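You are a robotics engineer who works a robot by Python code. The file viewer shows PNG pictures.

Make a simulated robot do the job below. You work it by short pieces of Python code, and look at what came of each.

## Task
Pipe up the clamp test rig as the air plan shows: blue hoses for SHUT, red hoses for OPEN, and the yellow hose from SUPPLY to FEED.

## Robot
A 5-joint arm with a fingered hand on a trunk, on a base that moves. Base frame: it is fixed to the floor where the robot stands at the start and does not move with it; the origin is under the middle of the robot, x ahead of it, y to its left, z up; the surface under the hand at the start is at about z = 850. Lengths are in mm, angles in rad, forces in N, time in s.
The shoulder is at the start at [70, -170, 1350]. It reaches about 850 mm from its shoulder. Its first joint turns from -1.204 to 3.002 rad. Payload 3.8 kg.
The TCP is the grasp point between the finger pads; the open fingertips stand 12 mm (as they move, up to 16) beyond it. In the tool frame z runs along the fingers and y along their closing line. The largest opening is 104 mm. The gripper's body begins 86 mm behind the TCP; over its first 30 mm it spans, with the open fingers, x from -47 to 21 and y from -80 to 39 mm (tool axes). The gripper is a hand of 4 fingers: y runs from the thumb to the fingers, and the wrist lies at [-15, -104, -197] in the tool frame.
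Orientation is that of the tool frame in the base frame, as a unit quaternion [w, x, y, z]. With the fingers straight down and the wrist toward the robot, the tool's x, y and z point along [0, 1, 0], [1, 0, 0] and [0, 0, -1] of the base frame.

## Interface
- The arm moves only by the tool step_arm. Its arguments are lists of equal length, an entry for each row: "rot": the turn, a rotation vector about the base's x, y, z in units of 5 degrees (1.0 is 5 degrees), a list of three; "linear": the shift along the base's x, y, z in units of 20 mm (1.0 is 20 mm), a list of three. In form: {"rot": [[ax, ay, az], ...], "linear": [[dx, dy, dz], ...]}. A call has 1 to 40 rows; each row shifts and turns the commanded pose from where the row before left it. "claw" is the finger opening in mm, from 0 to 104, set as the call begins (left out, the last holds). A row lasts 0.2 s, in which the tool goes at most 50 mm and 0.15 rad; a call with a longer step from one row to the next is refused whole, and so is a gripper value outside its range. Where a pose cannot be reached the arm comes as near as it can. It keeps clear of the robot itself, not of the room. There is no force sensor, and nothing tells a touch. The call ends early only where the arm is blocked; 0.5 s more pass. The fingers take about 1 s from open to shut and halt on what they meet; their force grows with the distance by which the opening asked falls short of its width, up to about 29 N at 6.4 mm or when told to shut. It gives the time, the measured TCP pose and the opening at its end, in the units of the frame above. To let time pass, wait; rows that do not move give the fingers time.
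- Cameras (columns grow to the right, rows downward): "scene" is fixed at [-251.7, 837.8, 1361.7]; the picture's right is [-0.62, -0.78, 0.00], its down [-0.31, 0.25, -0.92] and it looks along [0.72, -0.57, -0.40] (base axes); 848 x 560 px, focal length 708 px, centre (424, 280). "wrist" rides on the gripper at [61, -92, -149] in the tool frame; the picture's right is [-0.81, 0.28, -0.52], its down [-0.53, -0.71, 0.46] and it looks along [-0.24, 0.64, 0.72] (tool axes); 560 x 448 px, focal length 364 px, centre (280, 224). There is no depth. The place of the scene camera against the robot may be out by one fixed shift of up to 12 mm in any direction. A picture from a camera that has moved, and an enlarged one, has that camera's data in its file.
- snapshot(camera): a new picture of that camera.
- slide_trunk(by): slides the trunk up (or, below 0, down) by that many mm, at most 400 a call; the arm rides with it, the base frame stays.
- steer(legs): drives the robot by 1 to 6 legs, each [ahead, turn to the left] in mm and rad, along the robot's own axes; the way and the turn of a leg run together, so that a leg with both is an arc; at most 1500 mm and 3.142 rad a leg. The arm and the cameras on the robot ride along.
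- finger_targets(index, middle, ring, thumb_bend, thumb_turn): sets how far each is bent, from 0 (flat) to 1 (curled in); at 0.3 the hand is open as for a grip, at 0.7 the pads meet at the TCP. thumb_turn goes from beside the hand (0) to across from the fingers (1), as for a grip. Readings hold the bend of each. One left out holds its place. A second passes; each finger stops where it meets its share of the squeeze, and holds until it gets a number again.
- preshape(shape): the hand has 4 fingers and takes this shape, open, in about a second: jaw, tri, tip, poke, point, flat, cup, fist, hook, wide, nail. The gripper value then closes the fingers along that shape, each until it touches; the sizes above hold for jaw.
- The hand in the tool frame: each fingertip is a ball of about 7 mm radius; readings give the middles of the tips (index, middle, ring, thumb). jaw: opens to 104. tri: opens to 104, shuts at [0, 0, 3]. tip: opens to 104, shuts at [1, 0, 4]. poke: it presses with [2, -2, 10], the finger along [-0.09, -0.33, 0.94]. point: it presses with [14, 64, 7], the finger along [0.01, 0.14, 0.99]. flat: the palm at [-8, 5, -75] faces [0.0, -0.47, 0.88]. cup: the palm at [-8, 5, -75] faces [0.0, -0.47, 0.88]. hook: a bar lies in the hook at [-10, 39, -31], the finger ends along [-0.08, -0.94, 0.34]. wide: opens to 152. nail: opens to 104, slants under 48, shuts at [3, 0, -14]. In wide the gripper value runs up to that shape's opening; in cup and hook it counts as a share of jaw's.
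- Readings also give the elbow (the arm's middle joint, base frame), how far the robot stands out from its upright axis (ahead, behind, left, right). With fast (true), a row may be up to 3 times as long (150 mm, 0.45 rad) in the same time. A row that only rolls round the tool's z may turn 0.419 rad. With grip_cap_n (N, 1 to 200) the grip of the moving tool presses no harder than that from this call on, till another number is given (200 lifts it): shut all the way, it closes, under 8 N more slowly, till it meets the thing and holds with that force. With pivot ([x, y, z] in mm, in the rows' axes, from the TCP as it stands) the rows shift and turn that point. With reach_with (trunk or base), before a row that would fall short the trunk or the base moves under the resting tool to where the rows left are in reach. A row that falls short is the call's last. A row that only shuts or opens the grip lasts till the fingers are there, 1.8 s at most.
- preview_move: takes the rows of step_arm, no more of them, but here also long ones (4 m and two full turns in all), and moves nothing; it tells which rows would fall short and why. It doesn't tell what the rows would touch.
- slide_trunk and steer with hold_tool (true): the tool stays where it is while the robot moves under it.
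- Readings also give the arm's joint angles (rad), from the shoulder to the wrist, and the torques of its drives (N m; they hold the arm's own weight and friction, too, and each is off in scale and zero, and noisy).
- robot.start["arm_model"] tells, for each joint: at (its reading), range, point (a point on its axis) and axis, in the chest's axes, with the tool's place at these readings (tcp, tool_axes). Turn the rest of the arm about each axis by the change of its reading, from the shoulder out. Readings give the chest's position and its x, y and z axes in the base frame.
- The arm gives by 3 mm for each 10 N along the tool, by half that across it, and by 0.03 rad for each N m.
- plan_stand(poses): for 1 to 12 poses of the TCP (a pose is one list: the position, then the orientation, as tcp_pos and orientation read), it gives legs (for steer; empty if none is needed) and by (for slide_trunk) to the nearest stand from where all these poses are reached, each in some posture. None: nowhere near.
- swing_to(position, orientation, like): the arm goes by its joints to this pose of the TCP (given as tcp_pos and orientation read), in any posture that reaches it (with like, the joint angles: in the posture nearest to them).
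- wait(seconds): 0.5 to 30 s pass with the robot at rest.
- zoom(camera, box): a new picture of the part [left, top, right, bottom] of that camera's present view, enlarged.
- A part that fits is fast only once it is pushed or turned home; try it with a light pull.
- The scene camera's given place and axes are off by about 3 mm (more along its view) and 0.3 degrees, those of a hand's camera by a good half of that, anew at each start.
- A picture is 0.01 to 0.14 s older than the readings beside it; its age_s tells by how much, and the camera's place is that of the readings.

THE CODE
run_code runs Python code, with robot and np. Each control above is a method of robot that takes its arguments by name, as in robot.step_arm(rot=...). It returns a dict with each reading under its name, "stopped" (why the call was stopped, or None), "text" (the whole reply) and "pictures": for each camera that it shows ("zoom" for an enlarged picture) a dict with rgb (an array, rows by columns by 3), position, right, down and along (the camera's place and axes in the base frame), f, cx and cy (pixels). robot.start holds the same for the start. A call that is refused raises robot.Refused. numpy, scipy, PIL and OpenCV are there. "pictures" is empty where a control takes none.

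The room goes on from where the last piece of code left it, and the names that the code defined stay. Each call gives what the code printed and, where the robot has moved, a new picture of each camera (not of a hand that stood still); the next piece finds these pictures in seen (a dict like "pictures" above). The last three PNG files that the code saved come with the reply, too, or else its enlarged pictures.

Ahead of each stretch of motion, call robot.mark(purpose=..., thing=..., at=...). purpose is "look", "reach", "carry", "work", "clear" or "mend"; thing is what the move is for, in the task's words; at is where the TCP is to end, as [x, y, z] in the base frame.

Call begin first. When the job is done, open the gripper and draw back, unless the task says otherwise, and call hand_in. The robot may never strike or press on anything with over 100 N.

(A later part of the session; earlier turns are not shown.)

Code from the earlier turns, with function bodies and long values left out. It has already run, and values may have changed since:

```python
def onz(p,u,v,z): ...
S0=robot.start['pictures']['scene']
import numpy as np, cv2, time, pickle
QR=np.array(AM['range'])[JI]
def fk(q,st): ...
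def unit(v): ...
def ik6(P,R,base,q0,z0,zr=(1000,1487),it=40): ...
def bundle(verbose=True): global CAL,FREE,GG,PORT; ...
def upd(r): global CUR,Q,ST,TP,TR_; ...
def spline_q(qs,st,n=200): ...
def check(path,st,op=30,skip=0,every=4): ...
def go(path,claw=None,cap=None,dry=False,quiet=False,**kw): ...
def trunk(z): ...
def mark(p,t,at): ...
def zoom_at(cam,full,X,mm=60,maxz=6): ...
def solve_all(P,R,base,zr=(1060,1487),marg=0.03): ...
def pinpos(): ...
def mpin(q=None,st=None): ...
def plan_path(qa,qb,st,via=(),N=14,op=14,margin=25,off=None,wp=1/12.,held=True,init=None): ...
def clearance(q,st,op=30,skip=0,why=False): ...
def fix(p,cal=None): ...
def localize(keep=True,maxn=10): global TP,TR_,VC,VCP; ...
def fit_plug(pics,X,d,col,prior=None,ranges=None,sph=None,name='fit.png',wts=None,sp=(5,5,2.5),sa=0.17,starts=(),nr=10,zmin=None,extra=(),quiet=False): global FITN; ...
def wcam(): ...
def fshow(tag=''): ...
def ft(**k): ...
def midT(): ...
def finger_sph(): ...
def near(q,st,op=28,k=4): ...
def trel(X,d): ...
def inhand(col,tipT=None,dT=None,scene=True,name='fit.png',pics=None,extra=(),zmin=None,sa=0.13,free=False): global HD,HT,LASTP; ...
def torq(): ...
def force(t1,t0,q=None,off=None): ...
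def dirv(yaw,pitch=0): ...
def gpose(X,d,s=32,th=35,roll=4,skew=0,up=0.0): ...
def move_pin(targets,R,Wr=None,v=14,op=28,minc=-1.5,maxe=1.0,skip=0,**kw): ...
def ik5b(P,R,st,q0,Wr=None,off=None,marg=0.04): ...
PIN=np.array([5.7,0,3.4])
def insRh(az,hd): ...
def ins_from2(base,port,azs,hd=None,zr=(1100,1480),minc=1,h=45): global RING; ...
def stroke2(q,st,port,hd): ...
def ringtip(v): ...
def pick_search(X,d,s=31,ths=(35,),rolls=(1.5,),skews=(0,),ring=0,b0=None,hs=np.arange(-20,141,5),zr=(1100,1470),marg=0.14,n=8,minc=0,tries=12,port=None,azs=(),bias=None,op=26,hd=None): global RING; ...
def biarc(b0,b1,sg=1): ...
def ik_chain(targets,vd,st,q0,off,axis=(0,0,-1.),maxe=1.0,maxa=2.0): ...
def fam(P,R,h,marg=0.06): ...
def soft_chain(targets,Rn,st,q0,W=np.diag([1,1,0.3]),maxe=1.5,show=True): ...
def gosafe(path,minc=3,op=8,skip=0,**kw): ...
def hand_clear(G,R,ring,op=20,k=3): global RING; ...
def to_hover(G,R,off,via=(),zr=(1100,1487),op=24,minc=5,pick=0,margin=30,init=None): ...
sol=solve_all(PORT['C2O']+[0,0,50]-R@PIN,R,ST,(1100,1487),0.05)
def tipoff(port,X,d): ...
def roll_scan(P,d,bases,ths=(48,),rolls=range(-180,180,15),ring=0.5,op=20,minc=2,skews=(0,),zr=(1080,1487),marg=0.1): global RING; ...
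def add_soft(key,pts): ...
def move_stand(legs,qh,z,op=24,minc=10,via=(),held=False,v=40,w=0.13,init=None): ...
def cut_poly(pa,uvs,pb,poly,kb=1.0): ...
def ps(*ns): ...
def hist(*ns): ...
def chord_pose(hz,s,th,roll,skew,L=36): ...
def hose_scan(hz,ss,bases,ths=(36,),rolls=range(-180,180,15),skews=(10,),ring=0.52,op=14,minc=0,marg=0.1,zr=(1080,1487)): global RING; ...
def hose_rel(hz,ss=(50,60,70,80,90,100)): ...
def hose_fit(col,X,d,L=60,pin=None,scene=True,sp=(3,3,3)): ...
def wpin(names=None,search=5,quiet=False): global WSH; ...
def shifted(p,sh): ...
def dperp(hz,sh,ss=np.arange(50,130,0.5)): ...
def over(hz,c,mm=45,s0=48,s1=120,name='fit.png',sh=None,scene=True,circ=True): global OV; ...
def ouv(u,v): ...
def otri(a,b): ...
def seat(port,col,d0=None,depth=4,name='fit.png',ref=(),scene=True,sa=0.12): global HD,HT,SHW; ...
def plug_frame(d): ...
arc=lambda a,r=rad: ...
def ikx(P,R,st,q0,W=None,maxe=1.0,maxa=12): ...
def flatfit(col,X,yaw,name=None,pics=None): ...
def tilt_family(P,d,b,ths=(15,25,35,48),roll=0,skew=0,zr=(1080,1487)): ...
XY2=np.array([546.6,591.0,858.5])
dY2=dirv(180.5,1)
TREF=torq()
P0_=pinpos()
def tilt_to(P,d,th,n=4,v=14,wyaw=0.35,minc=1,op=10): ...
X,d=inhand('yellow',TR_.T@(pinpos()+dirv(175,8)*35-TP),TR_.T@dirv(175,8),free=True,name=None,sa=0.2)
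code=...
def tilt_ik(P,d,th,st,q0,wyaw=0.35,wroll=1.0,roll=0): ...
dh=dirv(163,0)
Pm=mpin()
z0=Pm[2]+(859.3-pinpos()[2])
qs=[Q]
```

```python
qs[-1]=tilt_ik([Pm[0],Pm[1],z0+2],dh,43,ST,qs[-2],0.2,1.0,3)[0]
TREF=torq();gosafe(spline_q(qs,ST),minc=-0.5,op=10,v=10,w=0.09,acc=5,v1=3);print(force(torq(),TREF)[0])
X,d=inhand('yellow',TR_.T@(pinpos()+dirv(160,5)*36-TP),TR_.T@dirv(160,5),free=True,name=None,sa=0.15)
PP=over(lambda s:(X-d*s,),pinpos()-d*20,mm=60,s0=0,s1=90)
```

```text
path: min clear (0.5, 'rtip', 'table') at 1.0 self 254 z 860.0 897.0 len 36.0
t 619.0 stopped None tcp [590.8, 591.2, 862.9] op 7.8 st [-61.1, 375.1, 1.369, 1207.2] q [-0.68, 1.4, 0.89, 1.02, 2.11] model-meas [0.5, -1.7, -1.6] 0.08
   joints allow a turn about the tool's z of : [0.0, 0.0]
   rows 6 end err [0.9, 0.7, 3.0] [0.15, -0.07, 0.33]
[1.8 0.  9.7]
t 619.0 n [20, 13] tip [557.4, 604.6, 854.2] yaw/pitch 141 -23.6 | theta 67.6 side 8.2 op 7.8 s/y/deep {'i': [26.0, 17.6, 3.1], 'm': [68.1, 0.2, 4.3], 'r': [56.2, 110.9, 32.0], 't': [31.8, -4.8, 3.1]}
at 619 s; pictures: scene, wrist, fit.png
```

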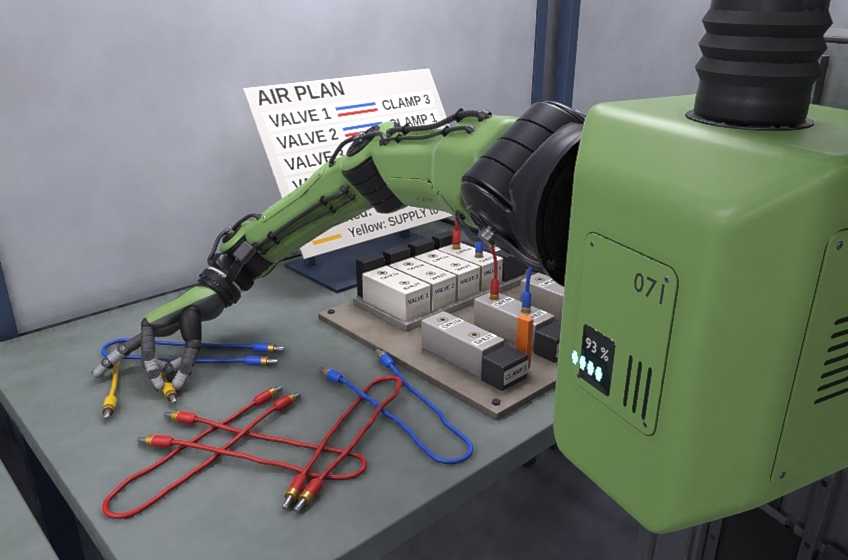

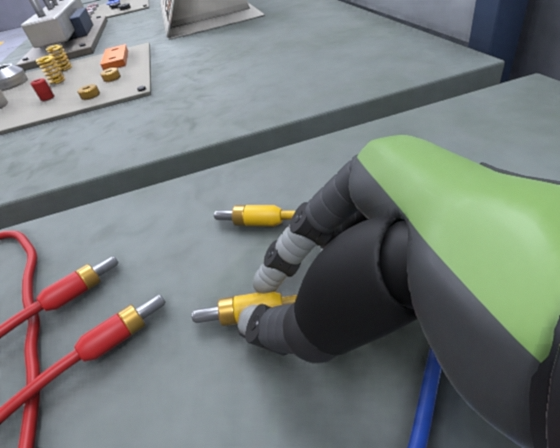

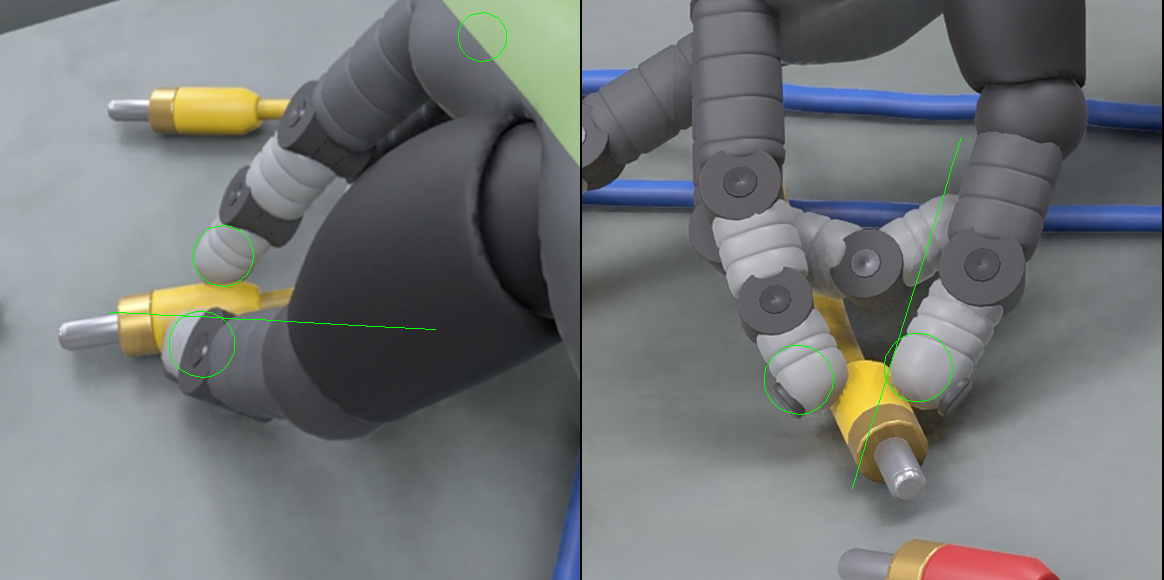

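```python
ft(index=0.605,thumb_bend=0.61)
move_pin([pinpos()+[0,0,9]],TR_,v=8,op=25,minc=-1)
upd(robot.wait(seconds=0.5));print(force(torq(),TREF)[0])
def flat2(col,X,yaw,name='fit.png',sp=(4,4,1),sa=0.1):
    d=dirv(yaw,0);X=np.array([X[0],X[1],858.]);pics=[p for p in (zoom_at('wrist',wcam(),X-d*22,85),zoom_at('scene',S0,X-d*22,85)) if p is not None]
    X,d=fit_plug(pics,X,d,col,lambda X,d:[((X-d*28)[2]-858)/0.3,d[2]/0.04],None,finger_sph(),name,sp=sp,sa=sa);trel(X,d);return X,d
X0=onz(fix(ouv(905,483)[0]),*ouv(905,483)[1],858.5);print(X0)
XY2,dY2=flat2('yellow',X0,166)
for th in (36,42):
    G,R=gpose(XY2,dY2*[1,1,0],35,th,2.5,3);print(th,[(q.round(2),round(z),clearance(q,np.r_[ST[:3],z],22,2,True)[:3]) for q,z in solve_all(G-R@PIN,R,ST,(1060,1487),0.1)])
```

```text
{'index': 0.605, 'thumb_bend': 0.61} t 620.4 fingers op 20.6 bend [0.6, 0.86, 0.0, 0.65, 0.99] [[6.9, 19.7, 4.1], [-9.4, -14.2, -30.1], [-32.5, 98.1, -25.1], [4.5, -15.7, 3.3]] 
end err 0.0 [-0.1 -0.8 -1. ] [('rtip', 'table', 8.7), ('ttip', 'table', 11.4), ('itip', 'table', 13.6)]
path: min clear (0.8, 'rtip', 'table') at 0.0 self 254 z 860.0 869.0 len 9.0
t 621.8 stopped None tcp [590.3, 589.9, 867.7] op 29.3 st [-61.2, 375.4, 1.369, 1207.4] q [-0.68, 1.41, 0.88, 1.06, 2.12] model-meas [0.2, -0.4, 1.1] 0.07
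   joints allow a turn about the tool's z of : [0.0, 0.0]
   rows 2 end err [-0.8, 0.7, -1.1] [-0.02, 0.02, -0.09]
[1.3 0.1 1.6]
[545.96 597.59 858.5 ]
fit n [32, 61] err 0.11 tip [539.5, 595.5, 860.2] yaw 174.0 pitch 1.3
  theta 41.4 side -22.2 {'i': [51.3, 21.5, 10.0], 'm': [70.8, -23.1, 24.8], 'r': [126.2, 75.6, 5.8], 't': [45.3, -22.0, 5.1]} op 29.3
36 [(array([-0.78,  1.59,  0.85,  1.25,  1.97]), 1154, (4.0, 'rtip', 'table'))]
42 [(array([-0.73,  1.61,  0.76,  1.41,  2.08]), 1111, (-1.0, 'rtip', 'table'))]
at 622 s; pictures: scene, wrist, fit.png
```

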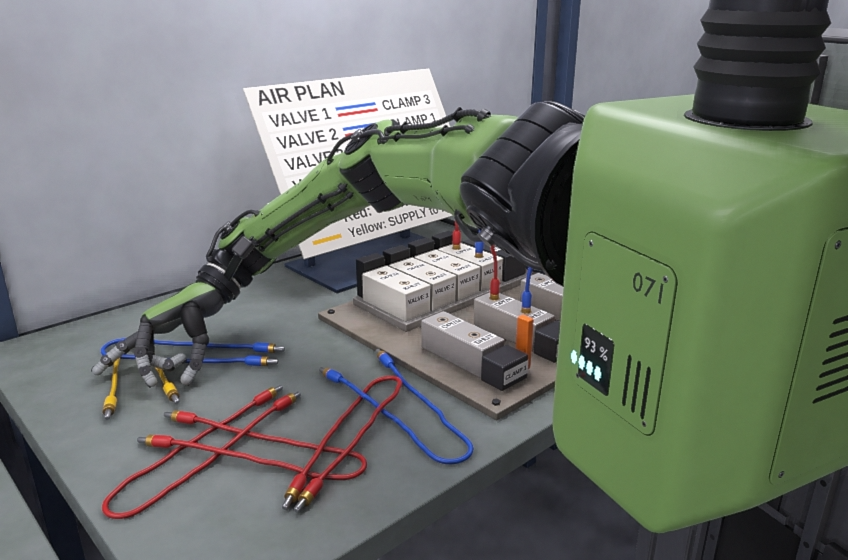

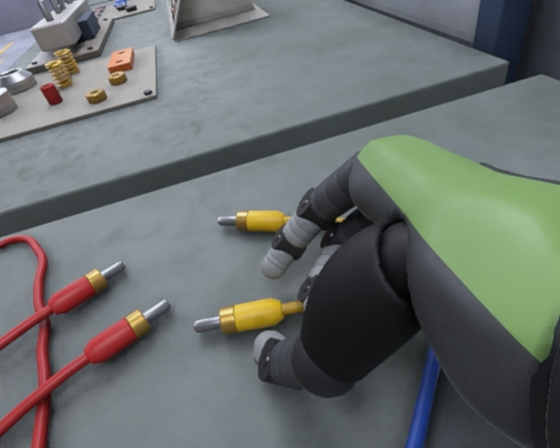

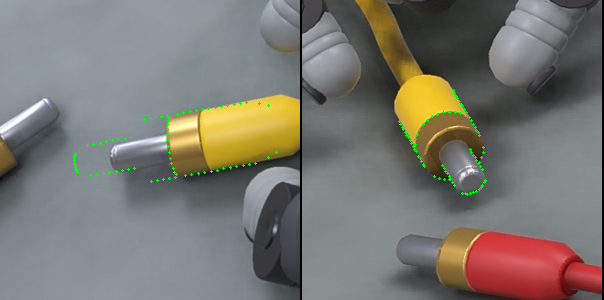

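```python
XY2,dY2=flat2('yellow',(548,593),174,sp=(1.5,1.5,0.5),sa=0.04)
dh=unit(dY2*[1,1,0]);G,R=gpose(XY2,dh,35,37,1.5,3);G[2]=867
qg,zg=solve_all(G-R@PIN,R,ST,(1060,1487),0.1)[0];st=np.r_[ST[:3],zg];print(qg.round(2),zg)
mark('reach','yellow hose plug',G)
path=plan_path(Q,qg,ST,op=26,held=False,margin=12);assert check(path,ST,26)[0]>3
gosafe(path,minc=3,op=26,v=20);ft(index=0.61,thumb_bend=0.615,thumb_turn=0.965);trunk(zg+1)
upd(robot.wait(seconds=0.5));fshow()
XY2,dY2=flat2('yellow',XY2,174,sp=(1.5,1.5,0.5),sa=0.04,name=None)
PP=over(lambda s:(XY2-dY2*s,),G,mm=36,s0=0,s1=60)
```

```text
fit n [49, 41] err 0.12 tip [547.1, 594.3, 858.8] yaw 174.7 pitch -1.2
  theta 44.1 side -23.0 {'i': [44.3, 21.2, 9.7], 'm': [63.7, -23.9, 23.0], 'r': [119.7, 74.3, 3.3], 't': [37.4, -22.2, 4.3]} op 29.3
[-0.78  1.63  0.78  1.33  2.02] 1135.624704613407
path: min clear (7.7, 'rtip', 'table') at 0.0 self 254 z 868.0 938.0 len 70.0
path: min clear (7.7, 'rtip', 'table') at 0.0 self 254 z 868.0 938.0 len 70.0
t 623.8 stopped None tcp [588.4, 590.6, 937.6] op 29.3 st [-61.3, 375.7, 1.369, 1207.4] q [-0.78, 1.63, 0.78, 1.33, 2.01] model-meas [-0.1, 0.2, 0.5] 0.18
   joints allow a turn about the tool's z of : [0.0, 0.0]
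   rows 6 end err [0.1, -0.1, 0.3] [-0.03, -0.03, 0.11]
{'index': 0.61, 'thumb_bend': 0.615, 'thumb_turn': 0.965} t 624.7 fingers op 23.8 bend [0.61, 0.86, 0.0, 0.6, 0.99] [[6.0, 18.3, 3.8], [-9.4, -14.2, -30.1], [-32.5, 98.1, -25.1], [3.6, -20.0, 3.7]] 
t 626.1 stopped None tcp [587.9, 591.3, 867.1] op 23.7 st [-61.6, 375.7, 1.369, 1135.5] q [-0.78, 1.63, 0.78, 1.34, 2.01] model-meas [0.2, -0.6, -0.2] 0.14
 t 626.6 fingers op 23.7 bend [0.61, 0.86, 0.0, 0.6, 0.99] [[6.0, 18.3, 3.8], [-9.4, -14.2, -30.1], [-32.5, 98.1, -25.1], [3.6, -20.0, 3.7]] 
fit n [58, 39] err 0.11 tip [545.9, 594.1, 857.7] yaw 174.5 pitch -2.0
  theta 39.1 side -2.7 {'i': [36.6, 19.5, 8.4], 'm': [68.3, -14.5, 25.0], 'r': [88.4, 97.0, 6.6], 't': [36.7, -18.8, 7.0]} op 23.7
at 627 s; pictures: scene, wrist, fit.png
```

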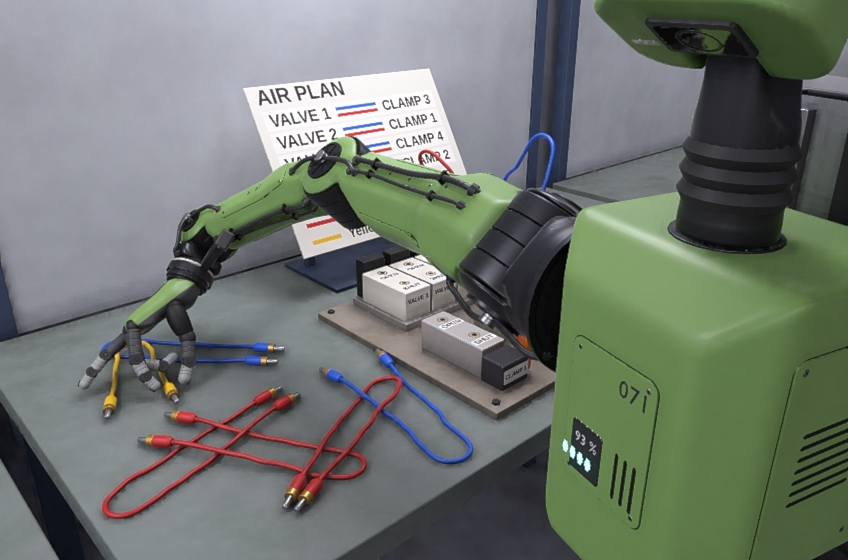

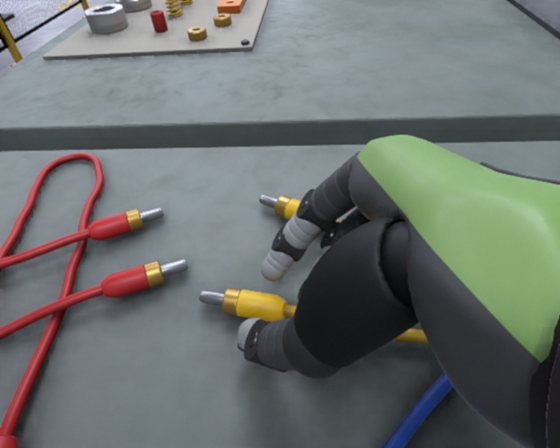

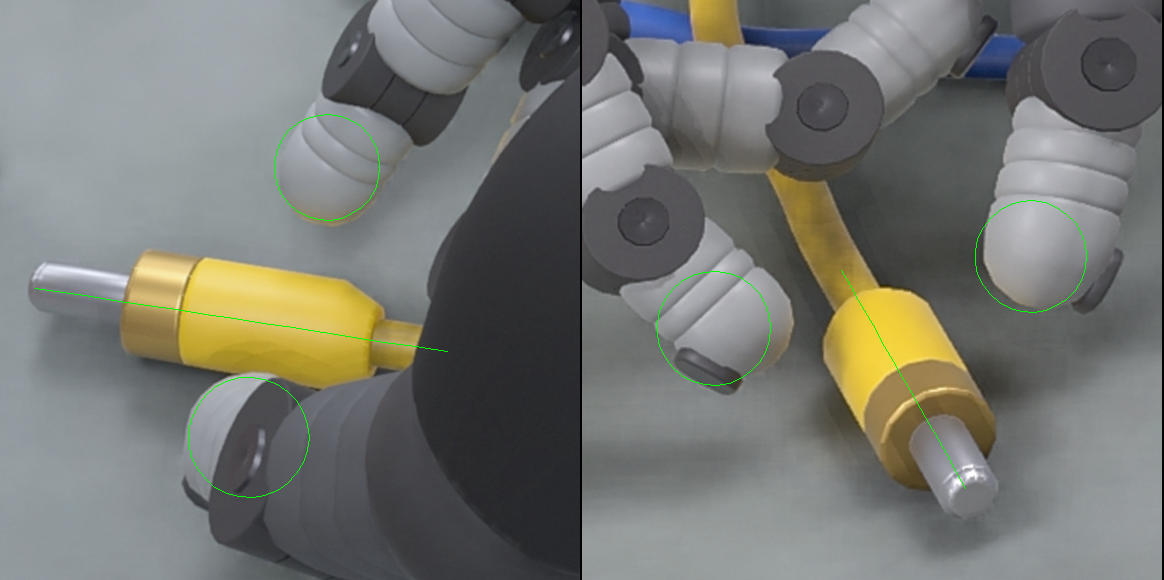

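```python
TREF=torq();P0_=pinpos()
move_pin([P0_+dh*2+[0,0,-3],P0_+dh*2.5+[0,0,-7.8]],TR_,v=5,op=24,minc=-3)
print(force(torq(),TREF)[0],pinpos()-P0_)
ft(index=0.665,thumb_bend=0.675);upd(robot.wait(seconds=0.5));fshow()
mark('carry','yellow hose to FEED',PORT['FEED']+[0,0,60])
HT=TR_.T@(XY2-TP);HD=TR_.T@dY2
if CUR['opening']>8.3:
    P0_=pinpos();move_pin([P0_+[0,0,6]],TR_,v=6,op=12,minc=-3);trunk(ST[3]+27)
    upd(robot.wait(seconds=0.5));fshow()
X,d=inhand('yellow',free=True,name=None,sa=0.1)
PP=over(lambda s:(X-d*s,),pinpos()-d*20,mm=60,s0=0,s1=90)
```

```text
end err 0.0 [0.  0.2 0.2] [('ttip', 'table', 1.0), ('rtip', 'table', 1.5), ('itip', 'table', 2.2)]
path: min clear (1.0, 'ttip', 'table') at 1.0 self 258 z 859.0 867.0 len 8.0
t 627.5 stopped None tcp [586.0, 590.4, 859.4] op 23.1 st [-61.5, 375.6, 1.369, 1135.6] q [-0.78, 1.62, 0.8, 1.31, 2.0] model-meas [-0.4, 0.2, 0.7] 0.16
   joints allow a turn about the tool's z of : [0.0, 0.0]
   rows 2 end err [0.3, -0.6, 0.5] [0.03, 0.24, 0.1]
[ 1.6 -2.2  3.5] [-2.2  -0.39 -7.31]
{'index': 0.665, 'thumb_bend': 0.675} t 629.1 fingers op 10.6 bend [0.66, 0.86, 0.0, 0.68, 0.99] [[5.1, 12.0, 3.7], [-9.4, -14.2, -30.1], [-32.5, 98.1, -25.1], [4.9, -13.0, 5.1]] 
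 t 630.1 fingers op 11.8 bend [0.66, 0.86, 0.0, 0.69, 0.98] [[5.3, 13.7, 3.0], [-9.4, -14.2, -30.1], [-32.5, 98.1, -25.1], [5.9, -13.5, 4.0]] 
end err 0.0 [-0.  -0.5 -0.4] [('rtip', 'table', 7.9), ('ttip', 'table', 8.2), ('itip', 'table', 9.1)]
path: min clear (2.2, 'ttip', 'table') at 0.0 self 258 z 860.0 866.0 len 6.0
t 631.5 stopped None tcp [585.1, 590.3, 865.0] op 10.0 st [-61.3, 375.7, 1.369, 1135.5] q [-0.78, 1.62, 0.79, 1.33, 2.01] model-meas [0.4, 0.1, -0.4] 0.13
   joints allow a turn about the tool's z of : [0.0, 0.0]
   rows 2 end err [-0.9, 1.3, -1.3] [0.05, -0.16, -0.0]
t 632.9 stopped None tcp [584.7, 591.0, 892.3] op 8.1 st [-60.1, 375.4, 1.369, 1162.0] q [-0.78, 1.62, 0.79, 1.34, 2.01] model-meas [2.4, -0.7, -0.3] 0.07
 t 633.4 fingers op 8.1 bend [0.66, 0.86, 0.0, 0.69, 0.99] [[6.0, 11.3, 3.4], [-9.4, -14.2, -30.1], [-32.5, 98.1, -25.1], [5.3, -11.2, 3.6]] 
t 633.4 n [13, 9] tip [542.1, 580.6, 900.7] yaw/pitch -112 16.5 | theta -15.3 side -67.0 op 8.1 s/y/deep {'i': [35.5, -13.7, -22.4], 'm': [14.4, -29.2, -58.8], 'r': [126.9, -7.0, -60.0], 't': [15.1, -23.2, -22.4]}
at 633 s; pictures: scene, wrist, fit.png
```

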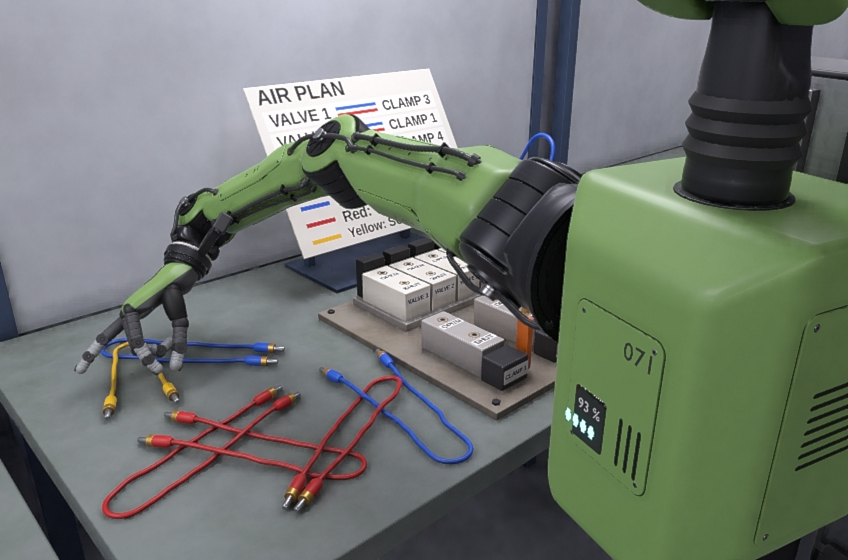

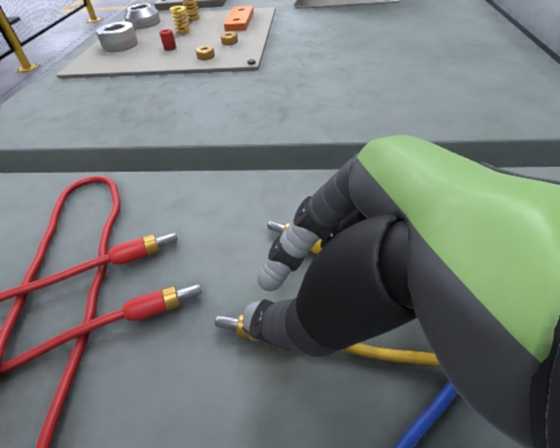

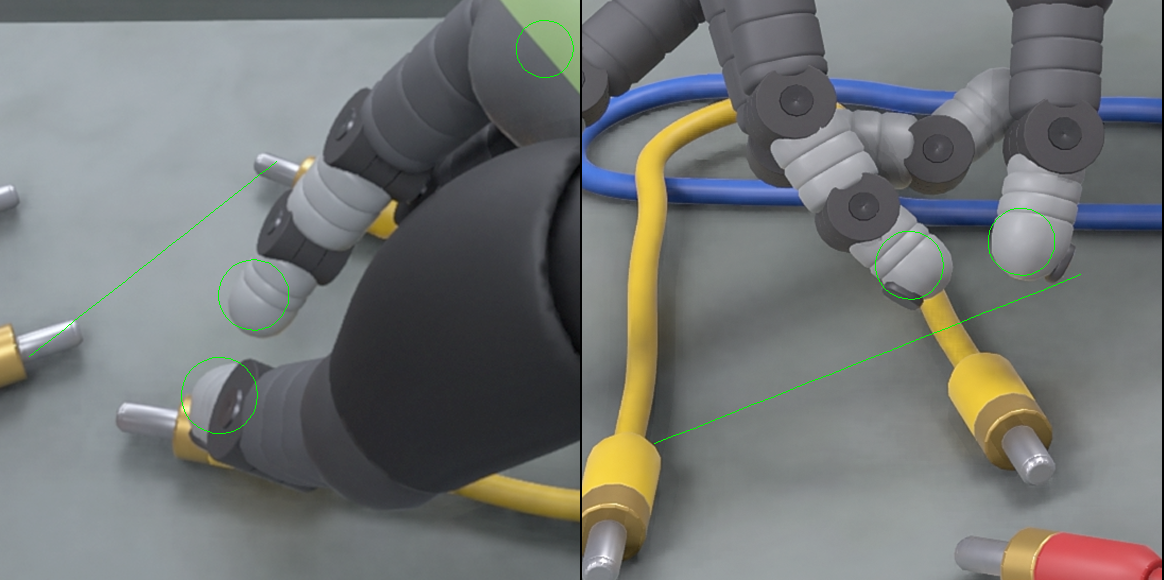

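```python
XY2,dY2=flat2('yellow',(547,594),174,sp=(2,2,0.5),sa=0.05,name=None)
dh=unit(dY2*[1,1,0]);G,R=gpose(XY2,dh,31,0,0,0);G[2]=866
sol=solve_all(G-R@PIN,R,ST,(1060,1487),0.1);print(sol);qg,zg=sol[0]
mark('mend','yellow hose plug',G)
trunk(zg+12)
upd(robot.preshape(shape='nail'));fshow('nail');RING=np.array(CUR['fingertips'][2])
path=plan_path(Q,qg,ST,op=60,held=False,margin=20);gosafe(path,minc=3,op=30,v=40,w=0.13,claw=24,cap=5)
upd(robot.wait(seconds=0.5));fshow()
XY2,dY2=flat2('yellow',XY2,174,sp=(1.5,1.5,0.5),sa=0.04,name=None)
PP=over(lambda s:(XY2-dY2*s,),G,mm=45,s0=0,s1=60)
```

```text
fit n [9, 68] err 0.08 tip [543.1, 594.5, 859.1] yaw 175.0 pitch 2.1
  theta 35.1 side -2.7 {'i': [34.1, 12.9, 35.8], 'm': [64.7, -14.0, 54.4], 'r': [86.0, 97.4, 37.0], 't': [33.5, -9.6, 35.3]} op 8.1
[]
Traceback (most recent call last):
  File "code385", line 3, in <module>
    sol=solve_all(G-R@PIN,R,ST,(1060,1487),0.1);print(sol);qg,zg=sol[0]
                                                                 ~~~^^^
IndexError: list index out of range
at 633 s; pictures: 1427_zoom.png, 1428_zoom.png
```

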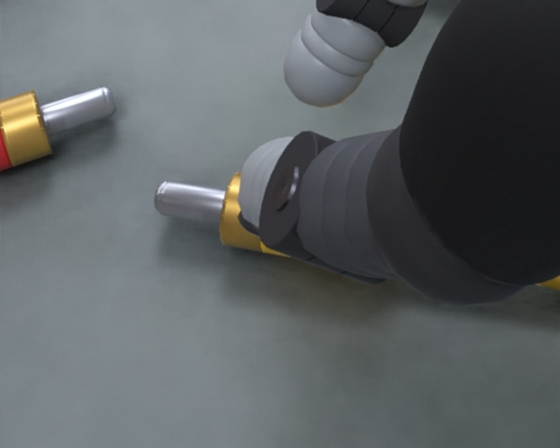

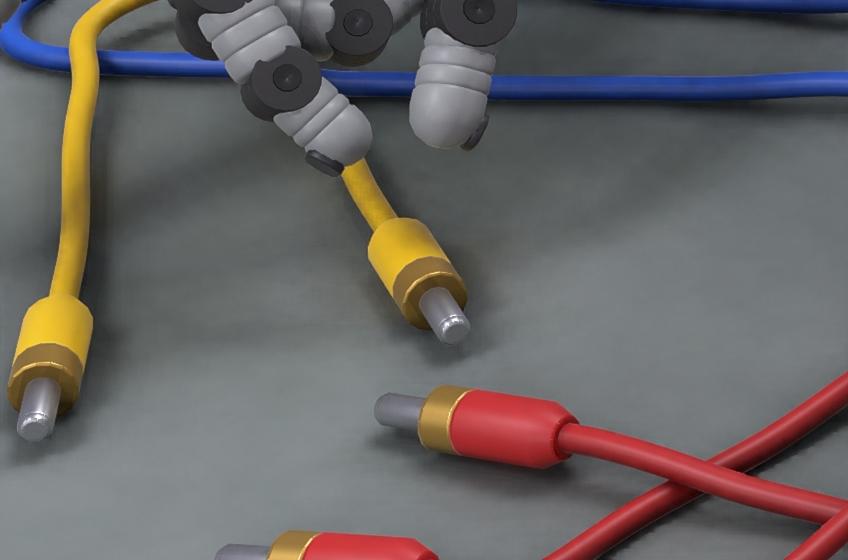

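```python
def solve_near(G,R,b,q0,z0):
    q,z,er=ik6(G-R@PIN,R,np.array(b[:3]),np.array(q0,float),z0,it=40);assert er<1e-2 and np.minimum(q-QR[:,0],QR[:,1]-q).min()>0.06,(q,z,er);return q,z
XY2=np.array([546,594.3,858.3])
G,R=gpose(XY2,dh,31,0,0,0);G[2]=866
qg,zg=solve_near(G,R,ST,[-0.97,1.6,1.25,0.45,1.45],1290);print(qg.round(2),zg)
mark('mend','yellow hose plug',G)
trunk(zg+12)
upd(robot.preshape(shape='nail'));fshow('nail');RING=np.array(CUR['fingertips'][2])
path=plan_path(Q,qg,ST,op=60,held=False,margin=20);gosafe(path,minc=3,op=30,v=40,w=0.13,claw=24,cap=5)
upd(robot.wait(seconds=0.5));fshow()
XY2,dY2=flat2('yellow',XY2,174,sp=(1.5,1.5,0.5),sa=0.04,name=None)
PP=over(lambda s:(XY2-dY2*s,),G,mm=45,s0=0,s1=60)
```

```text
[-0.93  1.55  1.3   0.34  1.46] 1308.6907810678633
t 635.8 stopped None tcp [585.4, 589.5, 1049.3] op 8.1 st [-60.6, 375.2, 1.369, 1322.5] q [-0.78, 1.62, 0.79, 1.33, 2.01] model-meas [0.7, 0.5, 0.9] 0.15
nail t 636.6 nail op 92.6 bend [0.32, 0.93, 0.91, 0.19, 1.0] [[0.7, 58.5, 2.0], [-9.7, -5.1, -47.5], [-24.9, -7.1, -48.4], [-0.2, -59.2, 2.8]] 
path: min clear (21.4, 'ttip', 'table') at 1.0 self 258 z 883.0 1051.0 len 167.0
t 640.4 stopped None tcp [581.9, 593.0, 882.5] op 25.2 st [-61.8, 375.4, 1.369, 1319.7] q [-0.93, 1.56, 1.29, 0.35, 1.47] model-meas [-0.2, -0.5, 0.2] 0.11
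   joints allow a turn about the tool's z of : [0.0, 0.0]
   rows 12 end err [0.3, 1.1, -0.5] [-0.1, 0.35, 0.12]
 t 640.9 nail op 25.2 bend [0.71, 0.93, 0.95, 0.5, 1.0] [[1.7, 20.3, -14.2], [-9.9, -2.9, -48.2], [-25.3, -7.3, -54.9], [1.8, -19.6, -14.7]] 
fit n [54, 55] err 0.1 tip [544.1, 594.1, 858.1] yaw 175.9 pitch -0.7
  theta 1.1 side -0.9 {'i': [36.9, 21.7, 38.2], 'm': [48.8, -1.7, 72.0], 'r': [64.2, -6.3, 78.4], 't': [36.2, -18.2, 38.7]} op 25.2
at 641 s; pictures: scene, wrist, fit.png
```

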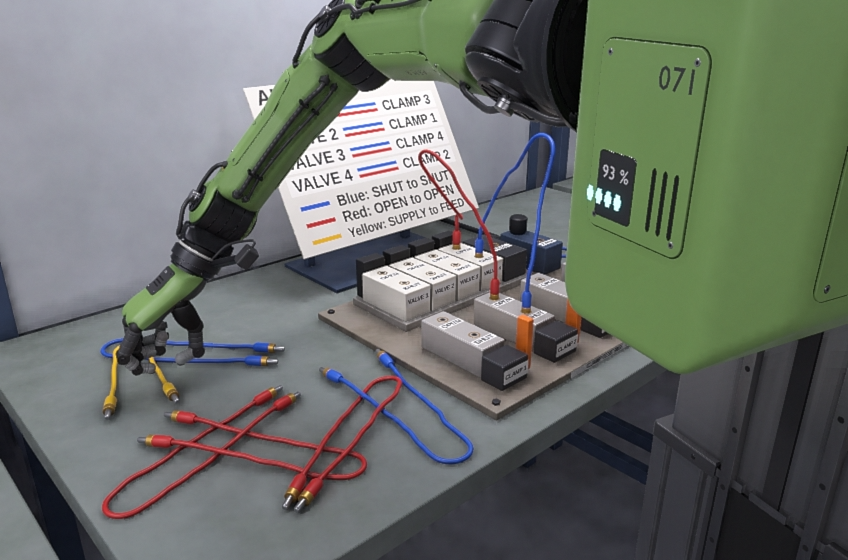

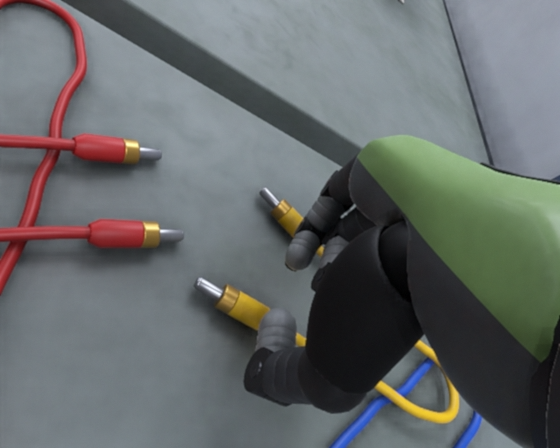

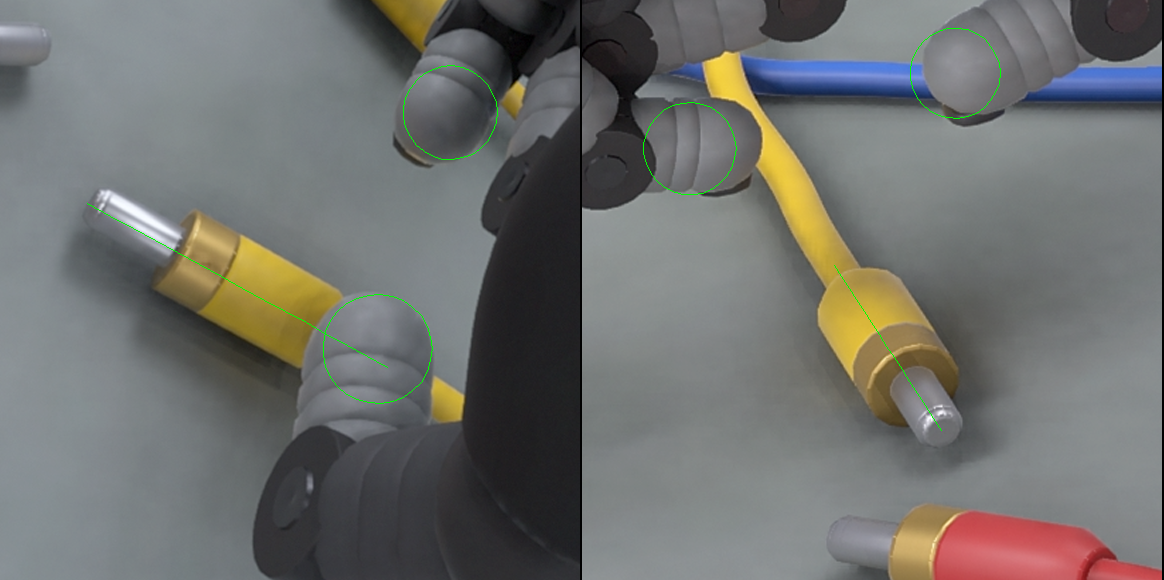

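```python
code='''
def shift(dp,n=2,v=6,R=None,**kw):
    """a short straight shift of the hand, no clearance test"""
    t,R0,_,_=fk(Q,ST);R=R0 if R is None else R;qs=[Q]
    for u in np.linspace(0,1,n+1)[1:]: qs.append(ikx(t+R0@PIN+np.array(dp)*u,R,ST,qs[-1],maxa=8))
    return go(spline_q(qs,ST),v=v,w=0.06,acc=4,v1=3,quiet=True,**kw)
'''
exec(code);open('lib66.py','a').write(code)
shift(dh*3.5+[0,0,-4],v=10);trunk(ST[3]-27);upd(robot.wait(seconds=0.5));TREF=torq();trel(XY2,dY2)
h=(TP+TR_@midT())[2];print(h)
shift([0,0,858.8-h],v=4);print(force(torq(),TREF)[0],(TP+TR_@midT()).round(1))
PP=over(lambda s:(XY2-dY2*s,),G,mm=36,s0=0,s1=60)
```

```text
t 642.8 stopped None tcp [578.4, 590.5, 853.2] op 25.3 st [-61.2, 375.0, 1.369, 1295.5] q [-0.93, 1.54, 1.32, 0.31, 1.45] model-meas [1.1, 0.6, -0.1] 0.15
  theta 0.1 side -1.4 {'i': [32.7, 19.2, 8.4], 'm': [43.8, -4.2, 42.3], 'r': [59.1, -9.0, 49.0], 't': [31.6, -20.6, 8.9]} op 25.3
867.1281896373337
[ 0.   0.6 -0.5] [578.2 591.8 858.3]
at 644 s; pictures: scene, wrist, fit.png
```

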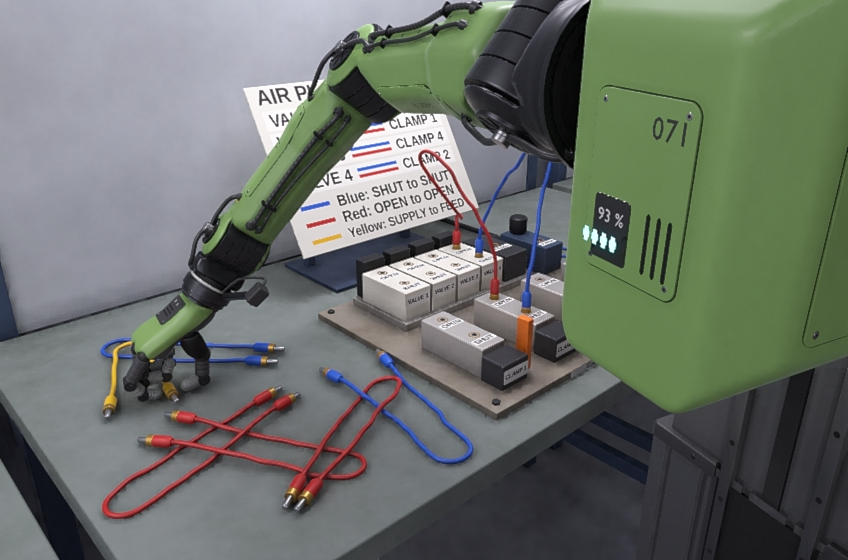

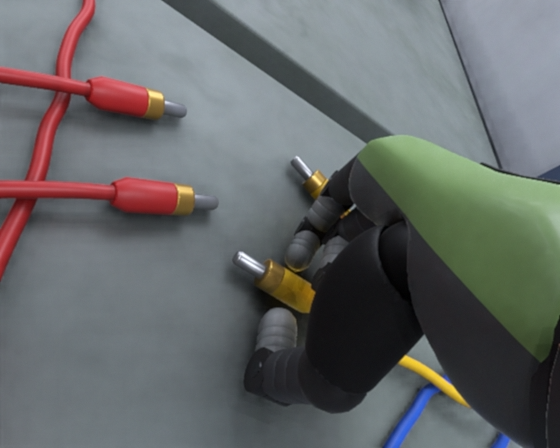

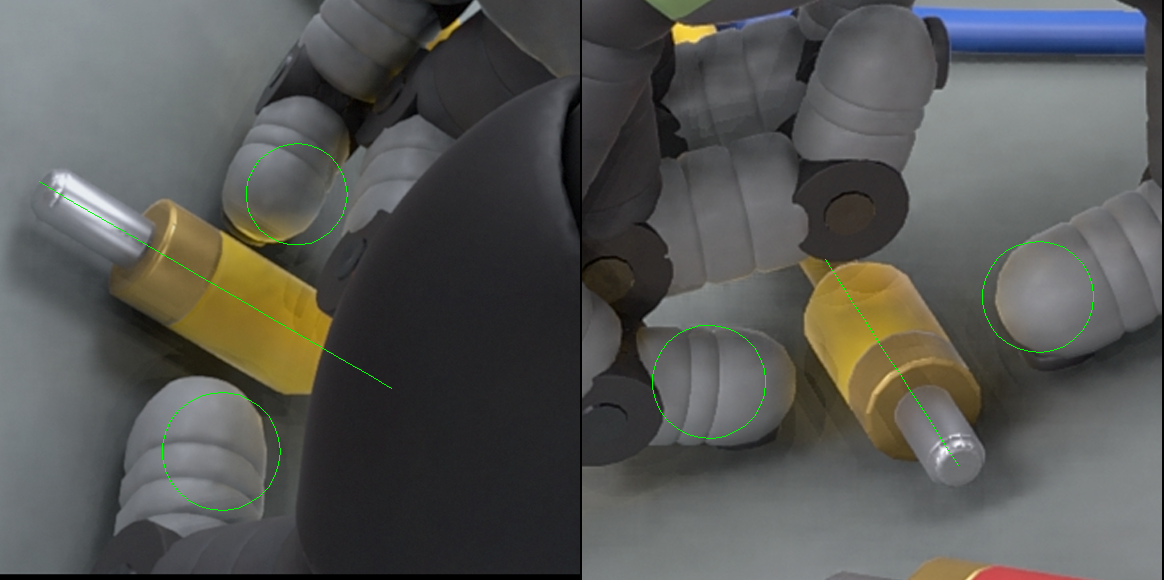

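```python
shift(-dh*2+[0,0,-1.8],n=1,v=4);print(force(torq(),TREF)[0],(TP+TR_@midT()).round(1))
upd(robot.step_arm(rot=[[0,0,0]],linear=[[0,0,0]],claw=0,grip_cap_n=5));fshow('shut')
upd(robot.wait(seconds=0.5));fshow();p1=zoom_at('scene',S0,G,70)
mark('carry','yellow hose to FEED',PORT['FEED']+[0,0,60])
HT=TR_.T@(XY2-TP);HD=TR_.T@dY2
shift([0,0,25],n=3,v=8);upd(robot.wait(seconds=0.5));fshow()
X,d=inhand('yellow',free=True,name=None,sa=0.1)
PP=over(lambda s:(X-d*s,),TP+TR_@midT(),mm=40,s0=0,s1=60)
```

```text
[0.3 1.6 0.8] [578.6 591.7 857.6]
shut t 645.8 nail op 11.4 bend [0.74, 0.93, 0.95, 0.5, 1.0] [[3.0, 11.9, -13.4], [-9.9, -2.9, -48.2], [-25.5, -7.8, -55.1], [2.1, -15.2, -14.6]] 
 t 646.3 nail op 10.7 bend [0.74, 0.96, 0.97, 0.5, 1.0] [[4.0, 11.1, -13.4], [-9.3, -4.2, -50.3], [-25.2, -7.2, -59.0], [2.8, -14.3, -16.3]] 
Traceback (most recent call last):
  File "code388", line 6, in <module>
    shift([0,0,25],n=3,v=8);upd(robot.wait(seconds=0.5));fshow()
    ~~~~~^^^^^^^^^^^^^^^^^^
RuntimeError: ikx [576. 592. 865.] e 0.1 turn [ 0.8 -7.6 -4.3]: not moved
at 646 s; pictures: scene, wrist, 1448_zoom.png
```

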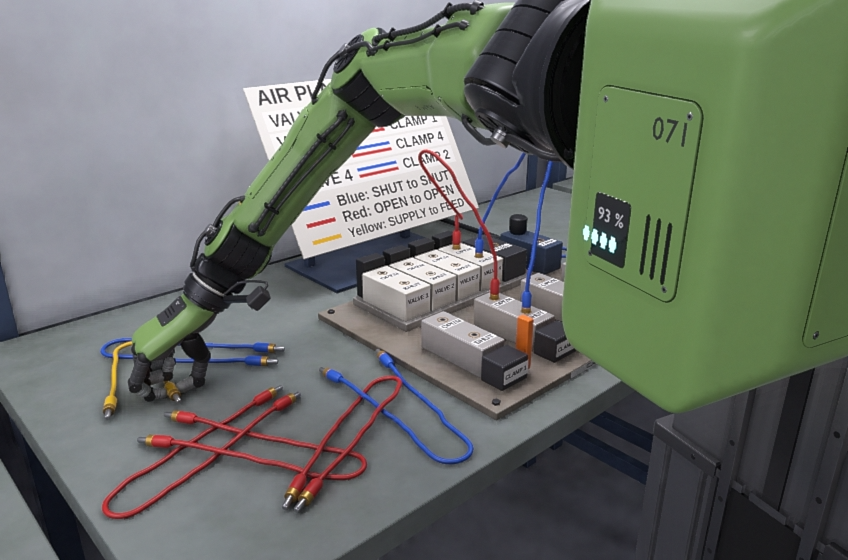

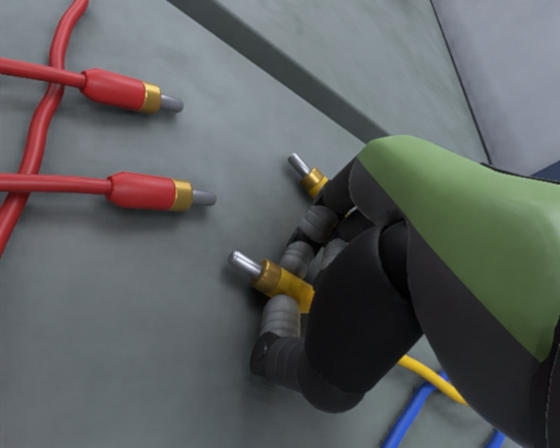

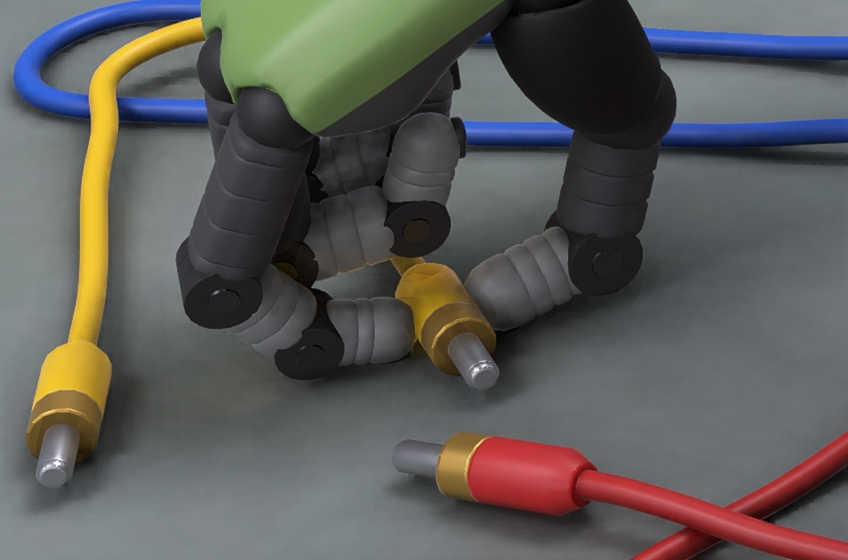

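```python
trunk(ST[3]+40);upd(robot.wait(seconds=0.5));fshow()
X,d=inhand('yellow',free=True,name=None,sa=0.12)
PP=over(lambda s:(X-d*s,),TP+TR_@midT(),mm=40,s0=0,s1=60)
```

```text
t 647.4 stopped None tcp [582.0, 591.0, 882.4] op 9.3 st [-60.6, 375.2, 1.369, 1334.2] q [-0.88, 1.47, 1.36, 0.2, 1.37] model-meas [-0.7, 0.1, -0.5] 0.12
 t 648.2 nail op 9.3 bend [0.74, 1.0, 1.0, 0.5, 1.0] [[2.9, 10.8, -12.6], [-9.0, -2.8, -57.3], [-25.1, -4.5, -64.1], [3.8, -13.4, -14.9]] 
t 648.2 n [43, 33] tip [545.6, 591.5, 897.7] yaw/pitch 175 1.7 | theta -5.8 side -2.5 op 9.3 s/y/deep {'i': [33.0, 13.2, 0.4], 'm': [39.7, -4.8, -43.8], 'r': [54.9, -7.9, -52.0], 't': [30.8, -11.0, 0.4]}
at 649 s; pictures: scene, wrist, fit.png
```

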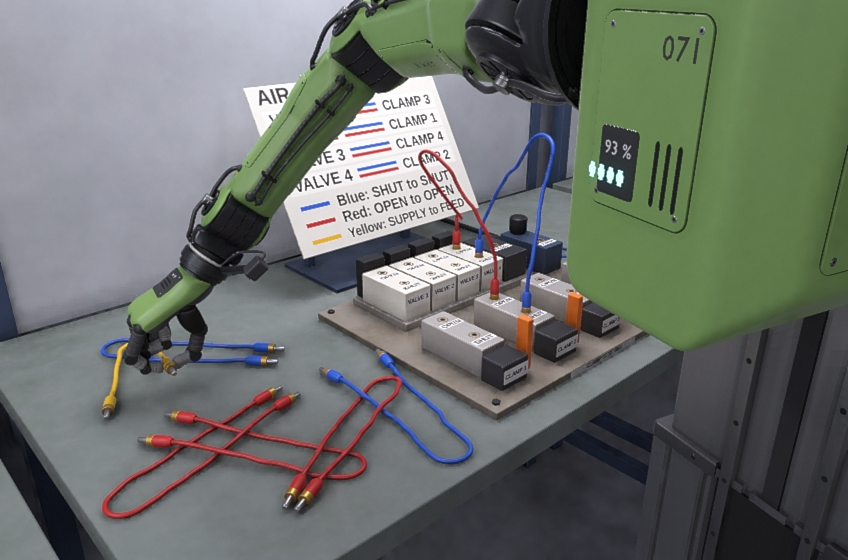

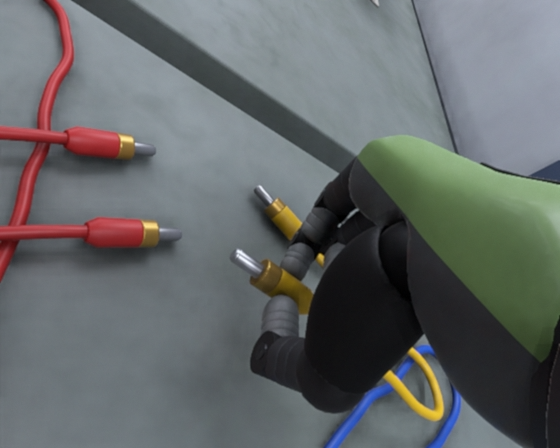

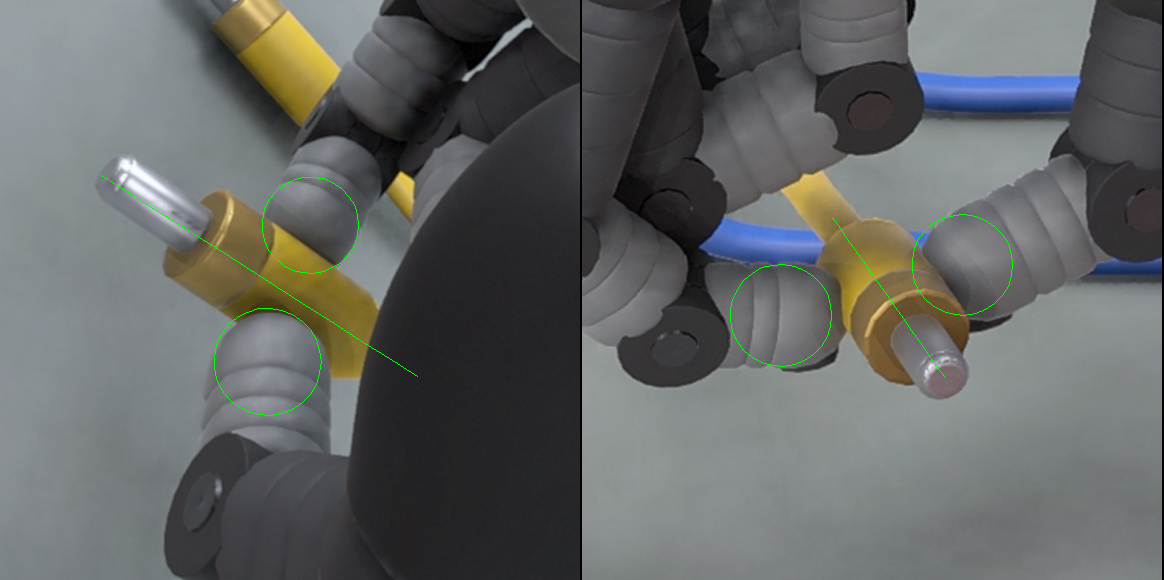

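```python
upd(robot.step_arm(rot=[[0,0,0]],linear=[[0,0,0]],claw=0,grip_cap_n=14));upd(robot.wait(seconds=0.5));fshow()
X,d=inhand('yellow',free=True,name=None,sa=0.08)
if CUR['opening']>7.3:
    trunk(1484);upd(robot.wait(seconds=0.5));fshow()
    X,d=inhand('yellow',free=True,name=None,sa=0.2)
PP=over(lambda s:(X-d*s,),TP+TR_@midT(),mm=50,s0=0,s1=60)
```

```text
t 650.5 nail op 8.3 bend [0.75, 1.0, 1.0, 0.5, 1.0] [[5.0, 9.1, -14.1], [-9.3, -3.2, -57.7], [-24.6, -4.1, -65.1], [2.8, -13.5, -15.0]] 
t 650.5 n [42, 38] tip [545.5, 586.9, 898.7] yaw/pitch -176 3.1 | theta -7.6 side -11.4 op 8.3 s/y/deep {'i': [32.6, 11.2, -0.0], 'm': [38.4, -4.8, -44.4], 'r': [52.2, -9.0, -53.5], 't': [30.2, -11.4, -0.0]}
t 652.8 stopped None tcp [581.4, 591.3, 1031.7] op 8.3 st [-61.2, 375.2, 1.369, 1485.1] q [-0.88, 1.47, 1.36, 0.2, 1.37] model-meas [-0.9, -0.1, 1.0] 0.12
 t 653.7 nail op 8.3 bend [0.75, 1.0, 1.0, 0.5, 1.0] [[5.0, 9.1, -14.1], [-9.3, -3.2, -57.7], [-24.6, -4.1, -65.1], [3.4, -12.8, -16.5]] 
t 653.7 n [42, 39] tip [543.6, 589.7, 1050.8] yaw/pitch -179 7.6 | theta -11.9 side -7.5 op 8.3 s/y/deep {'i': [33.2, 10.4, -0.5], 'm': [36.5, -7.9, -44.2], 'r': [49.7, -11.7, -54.2], 't': [31.4, -11.6, -0.5]}
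at 654 s; pictures: scene, wrist, fit.png
```

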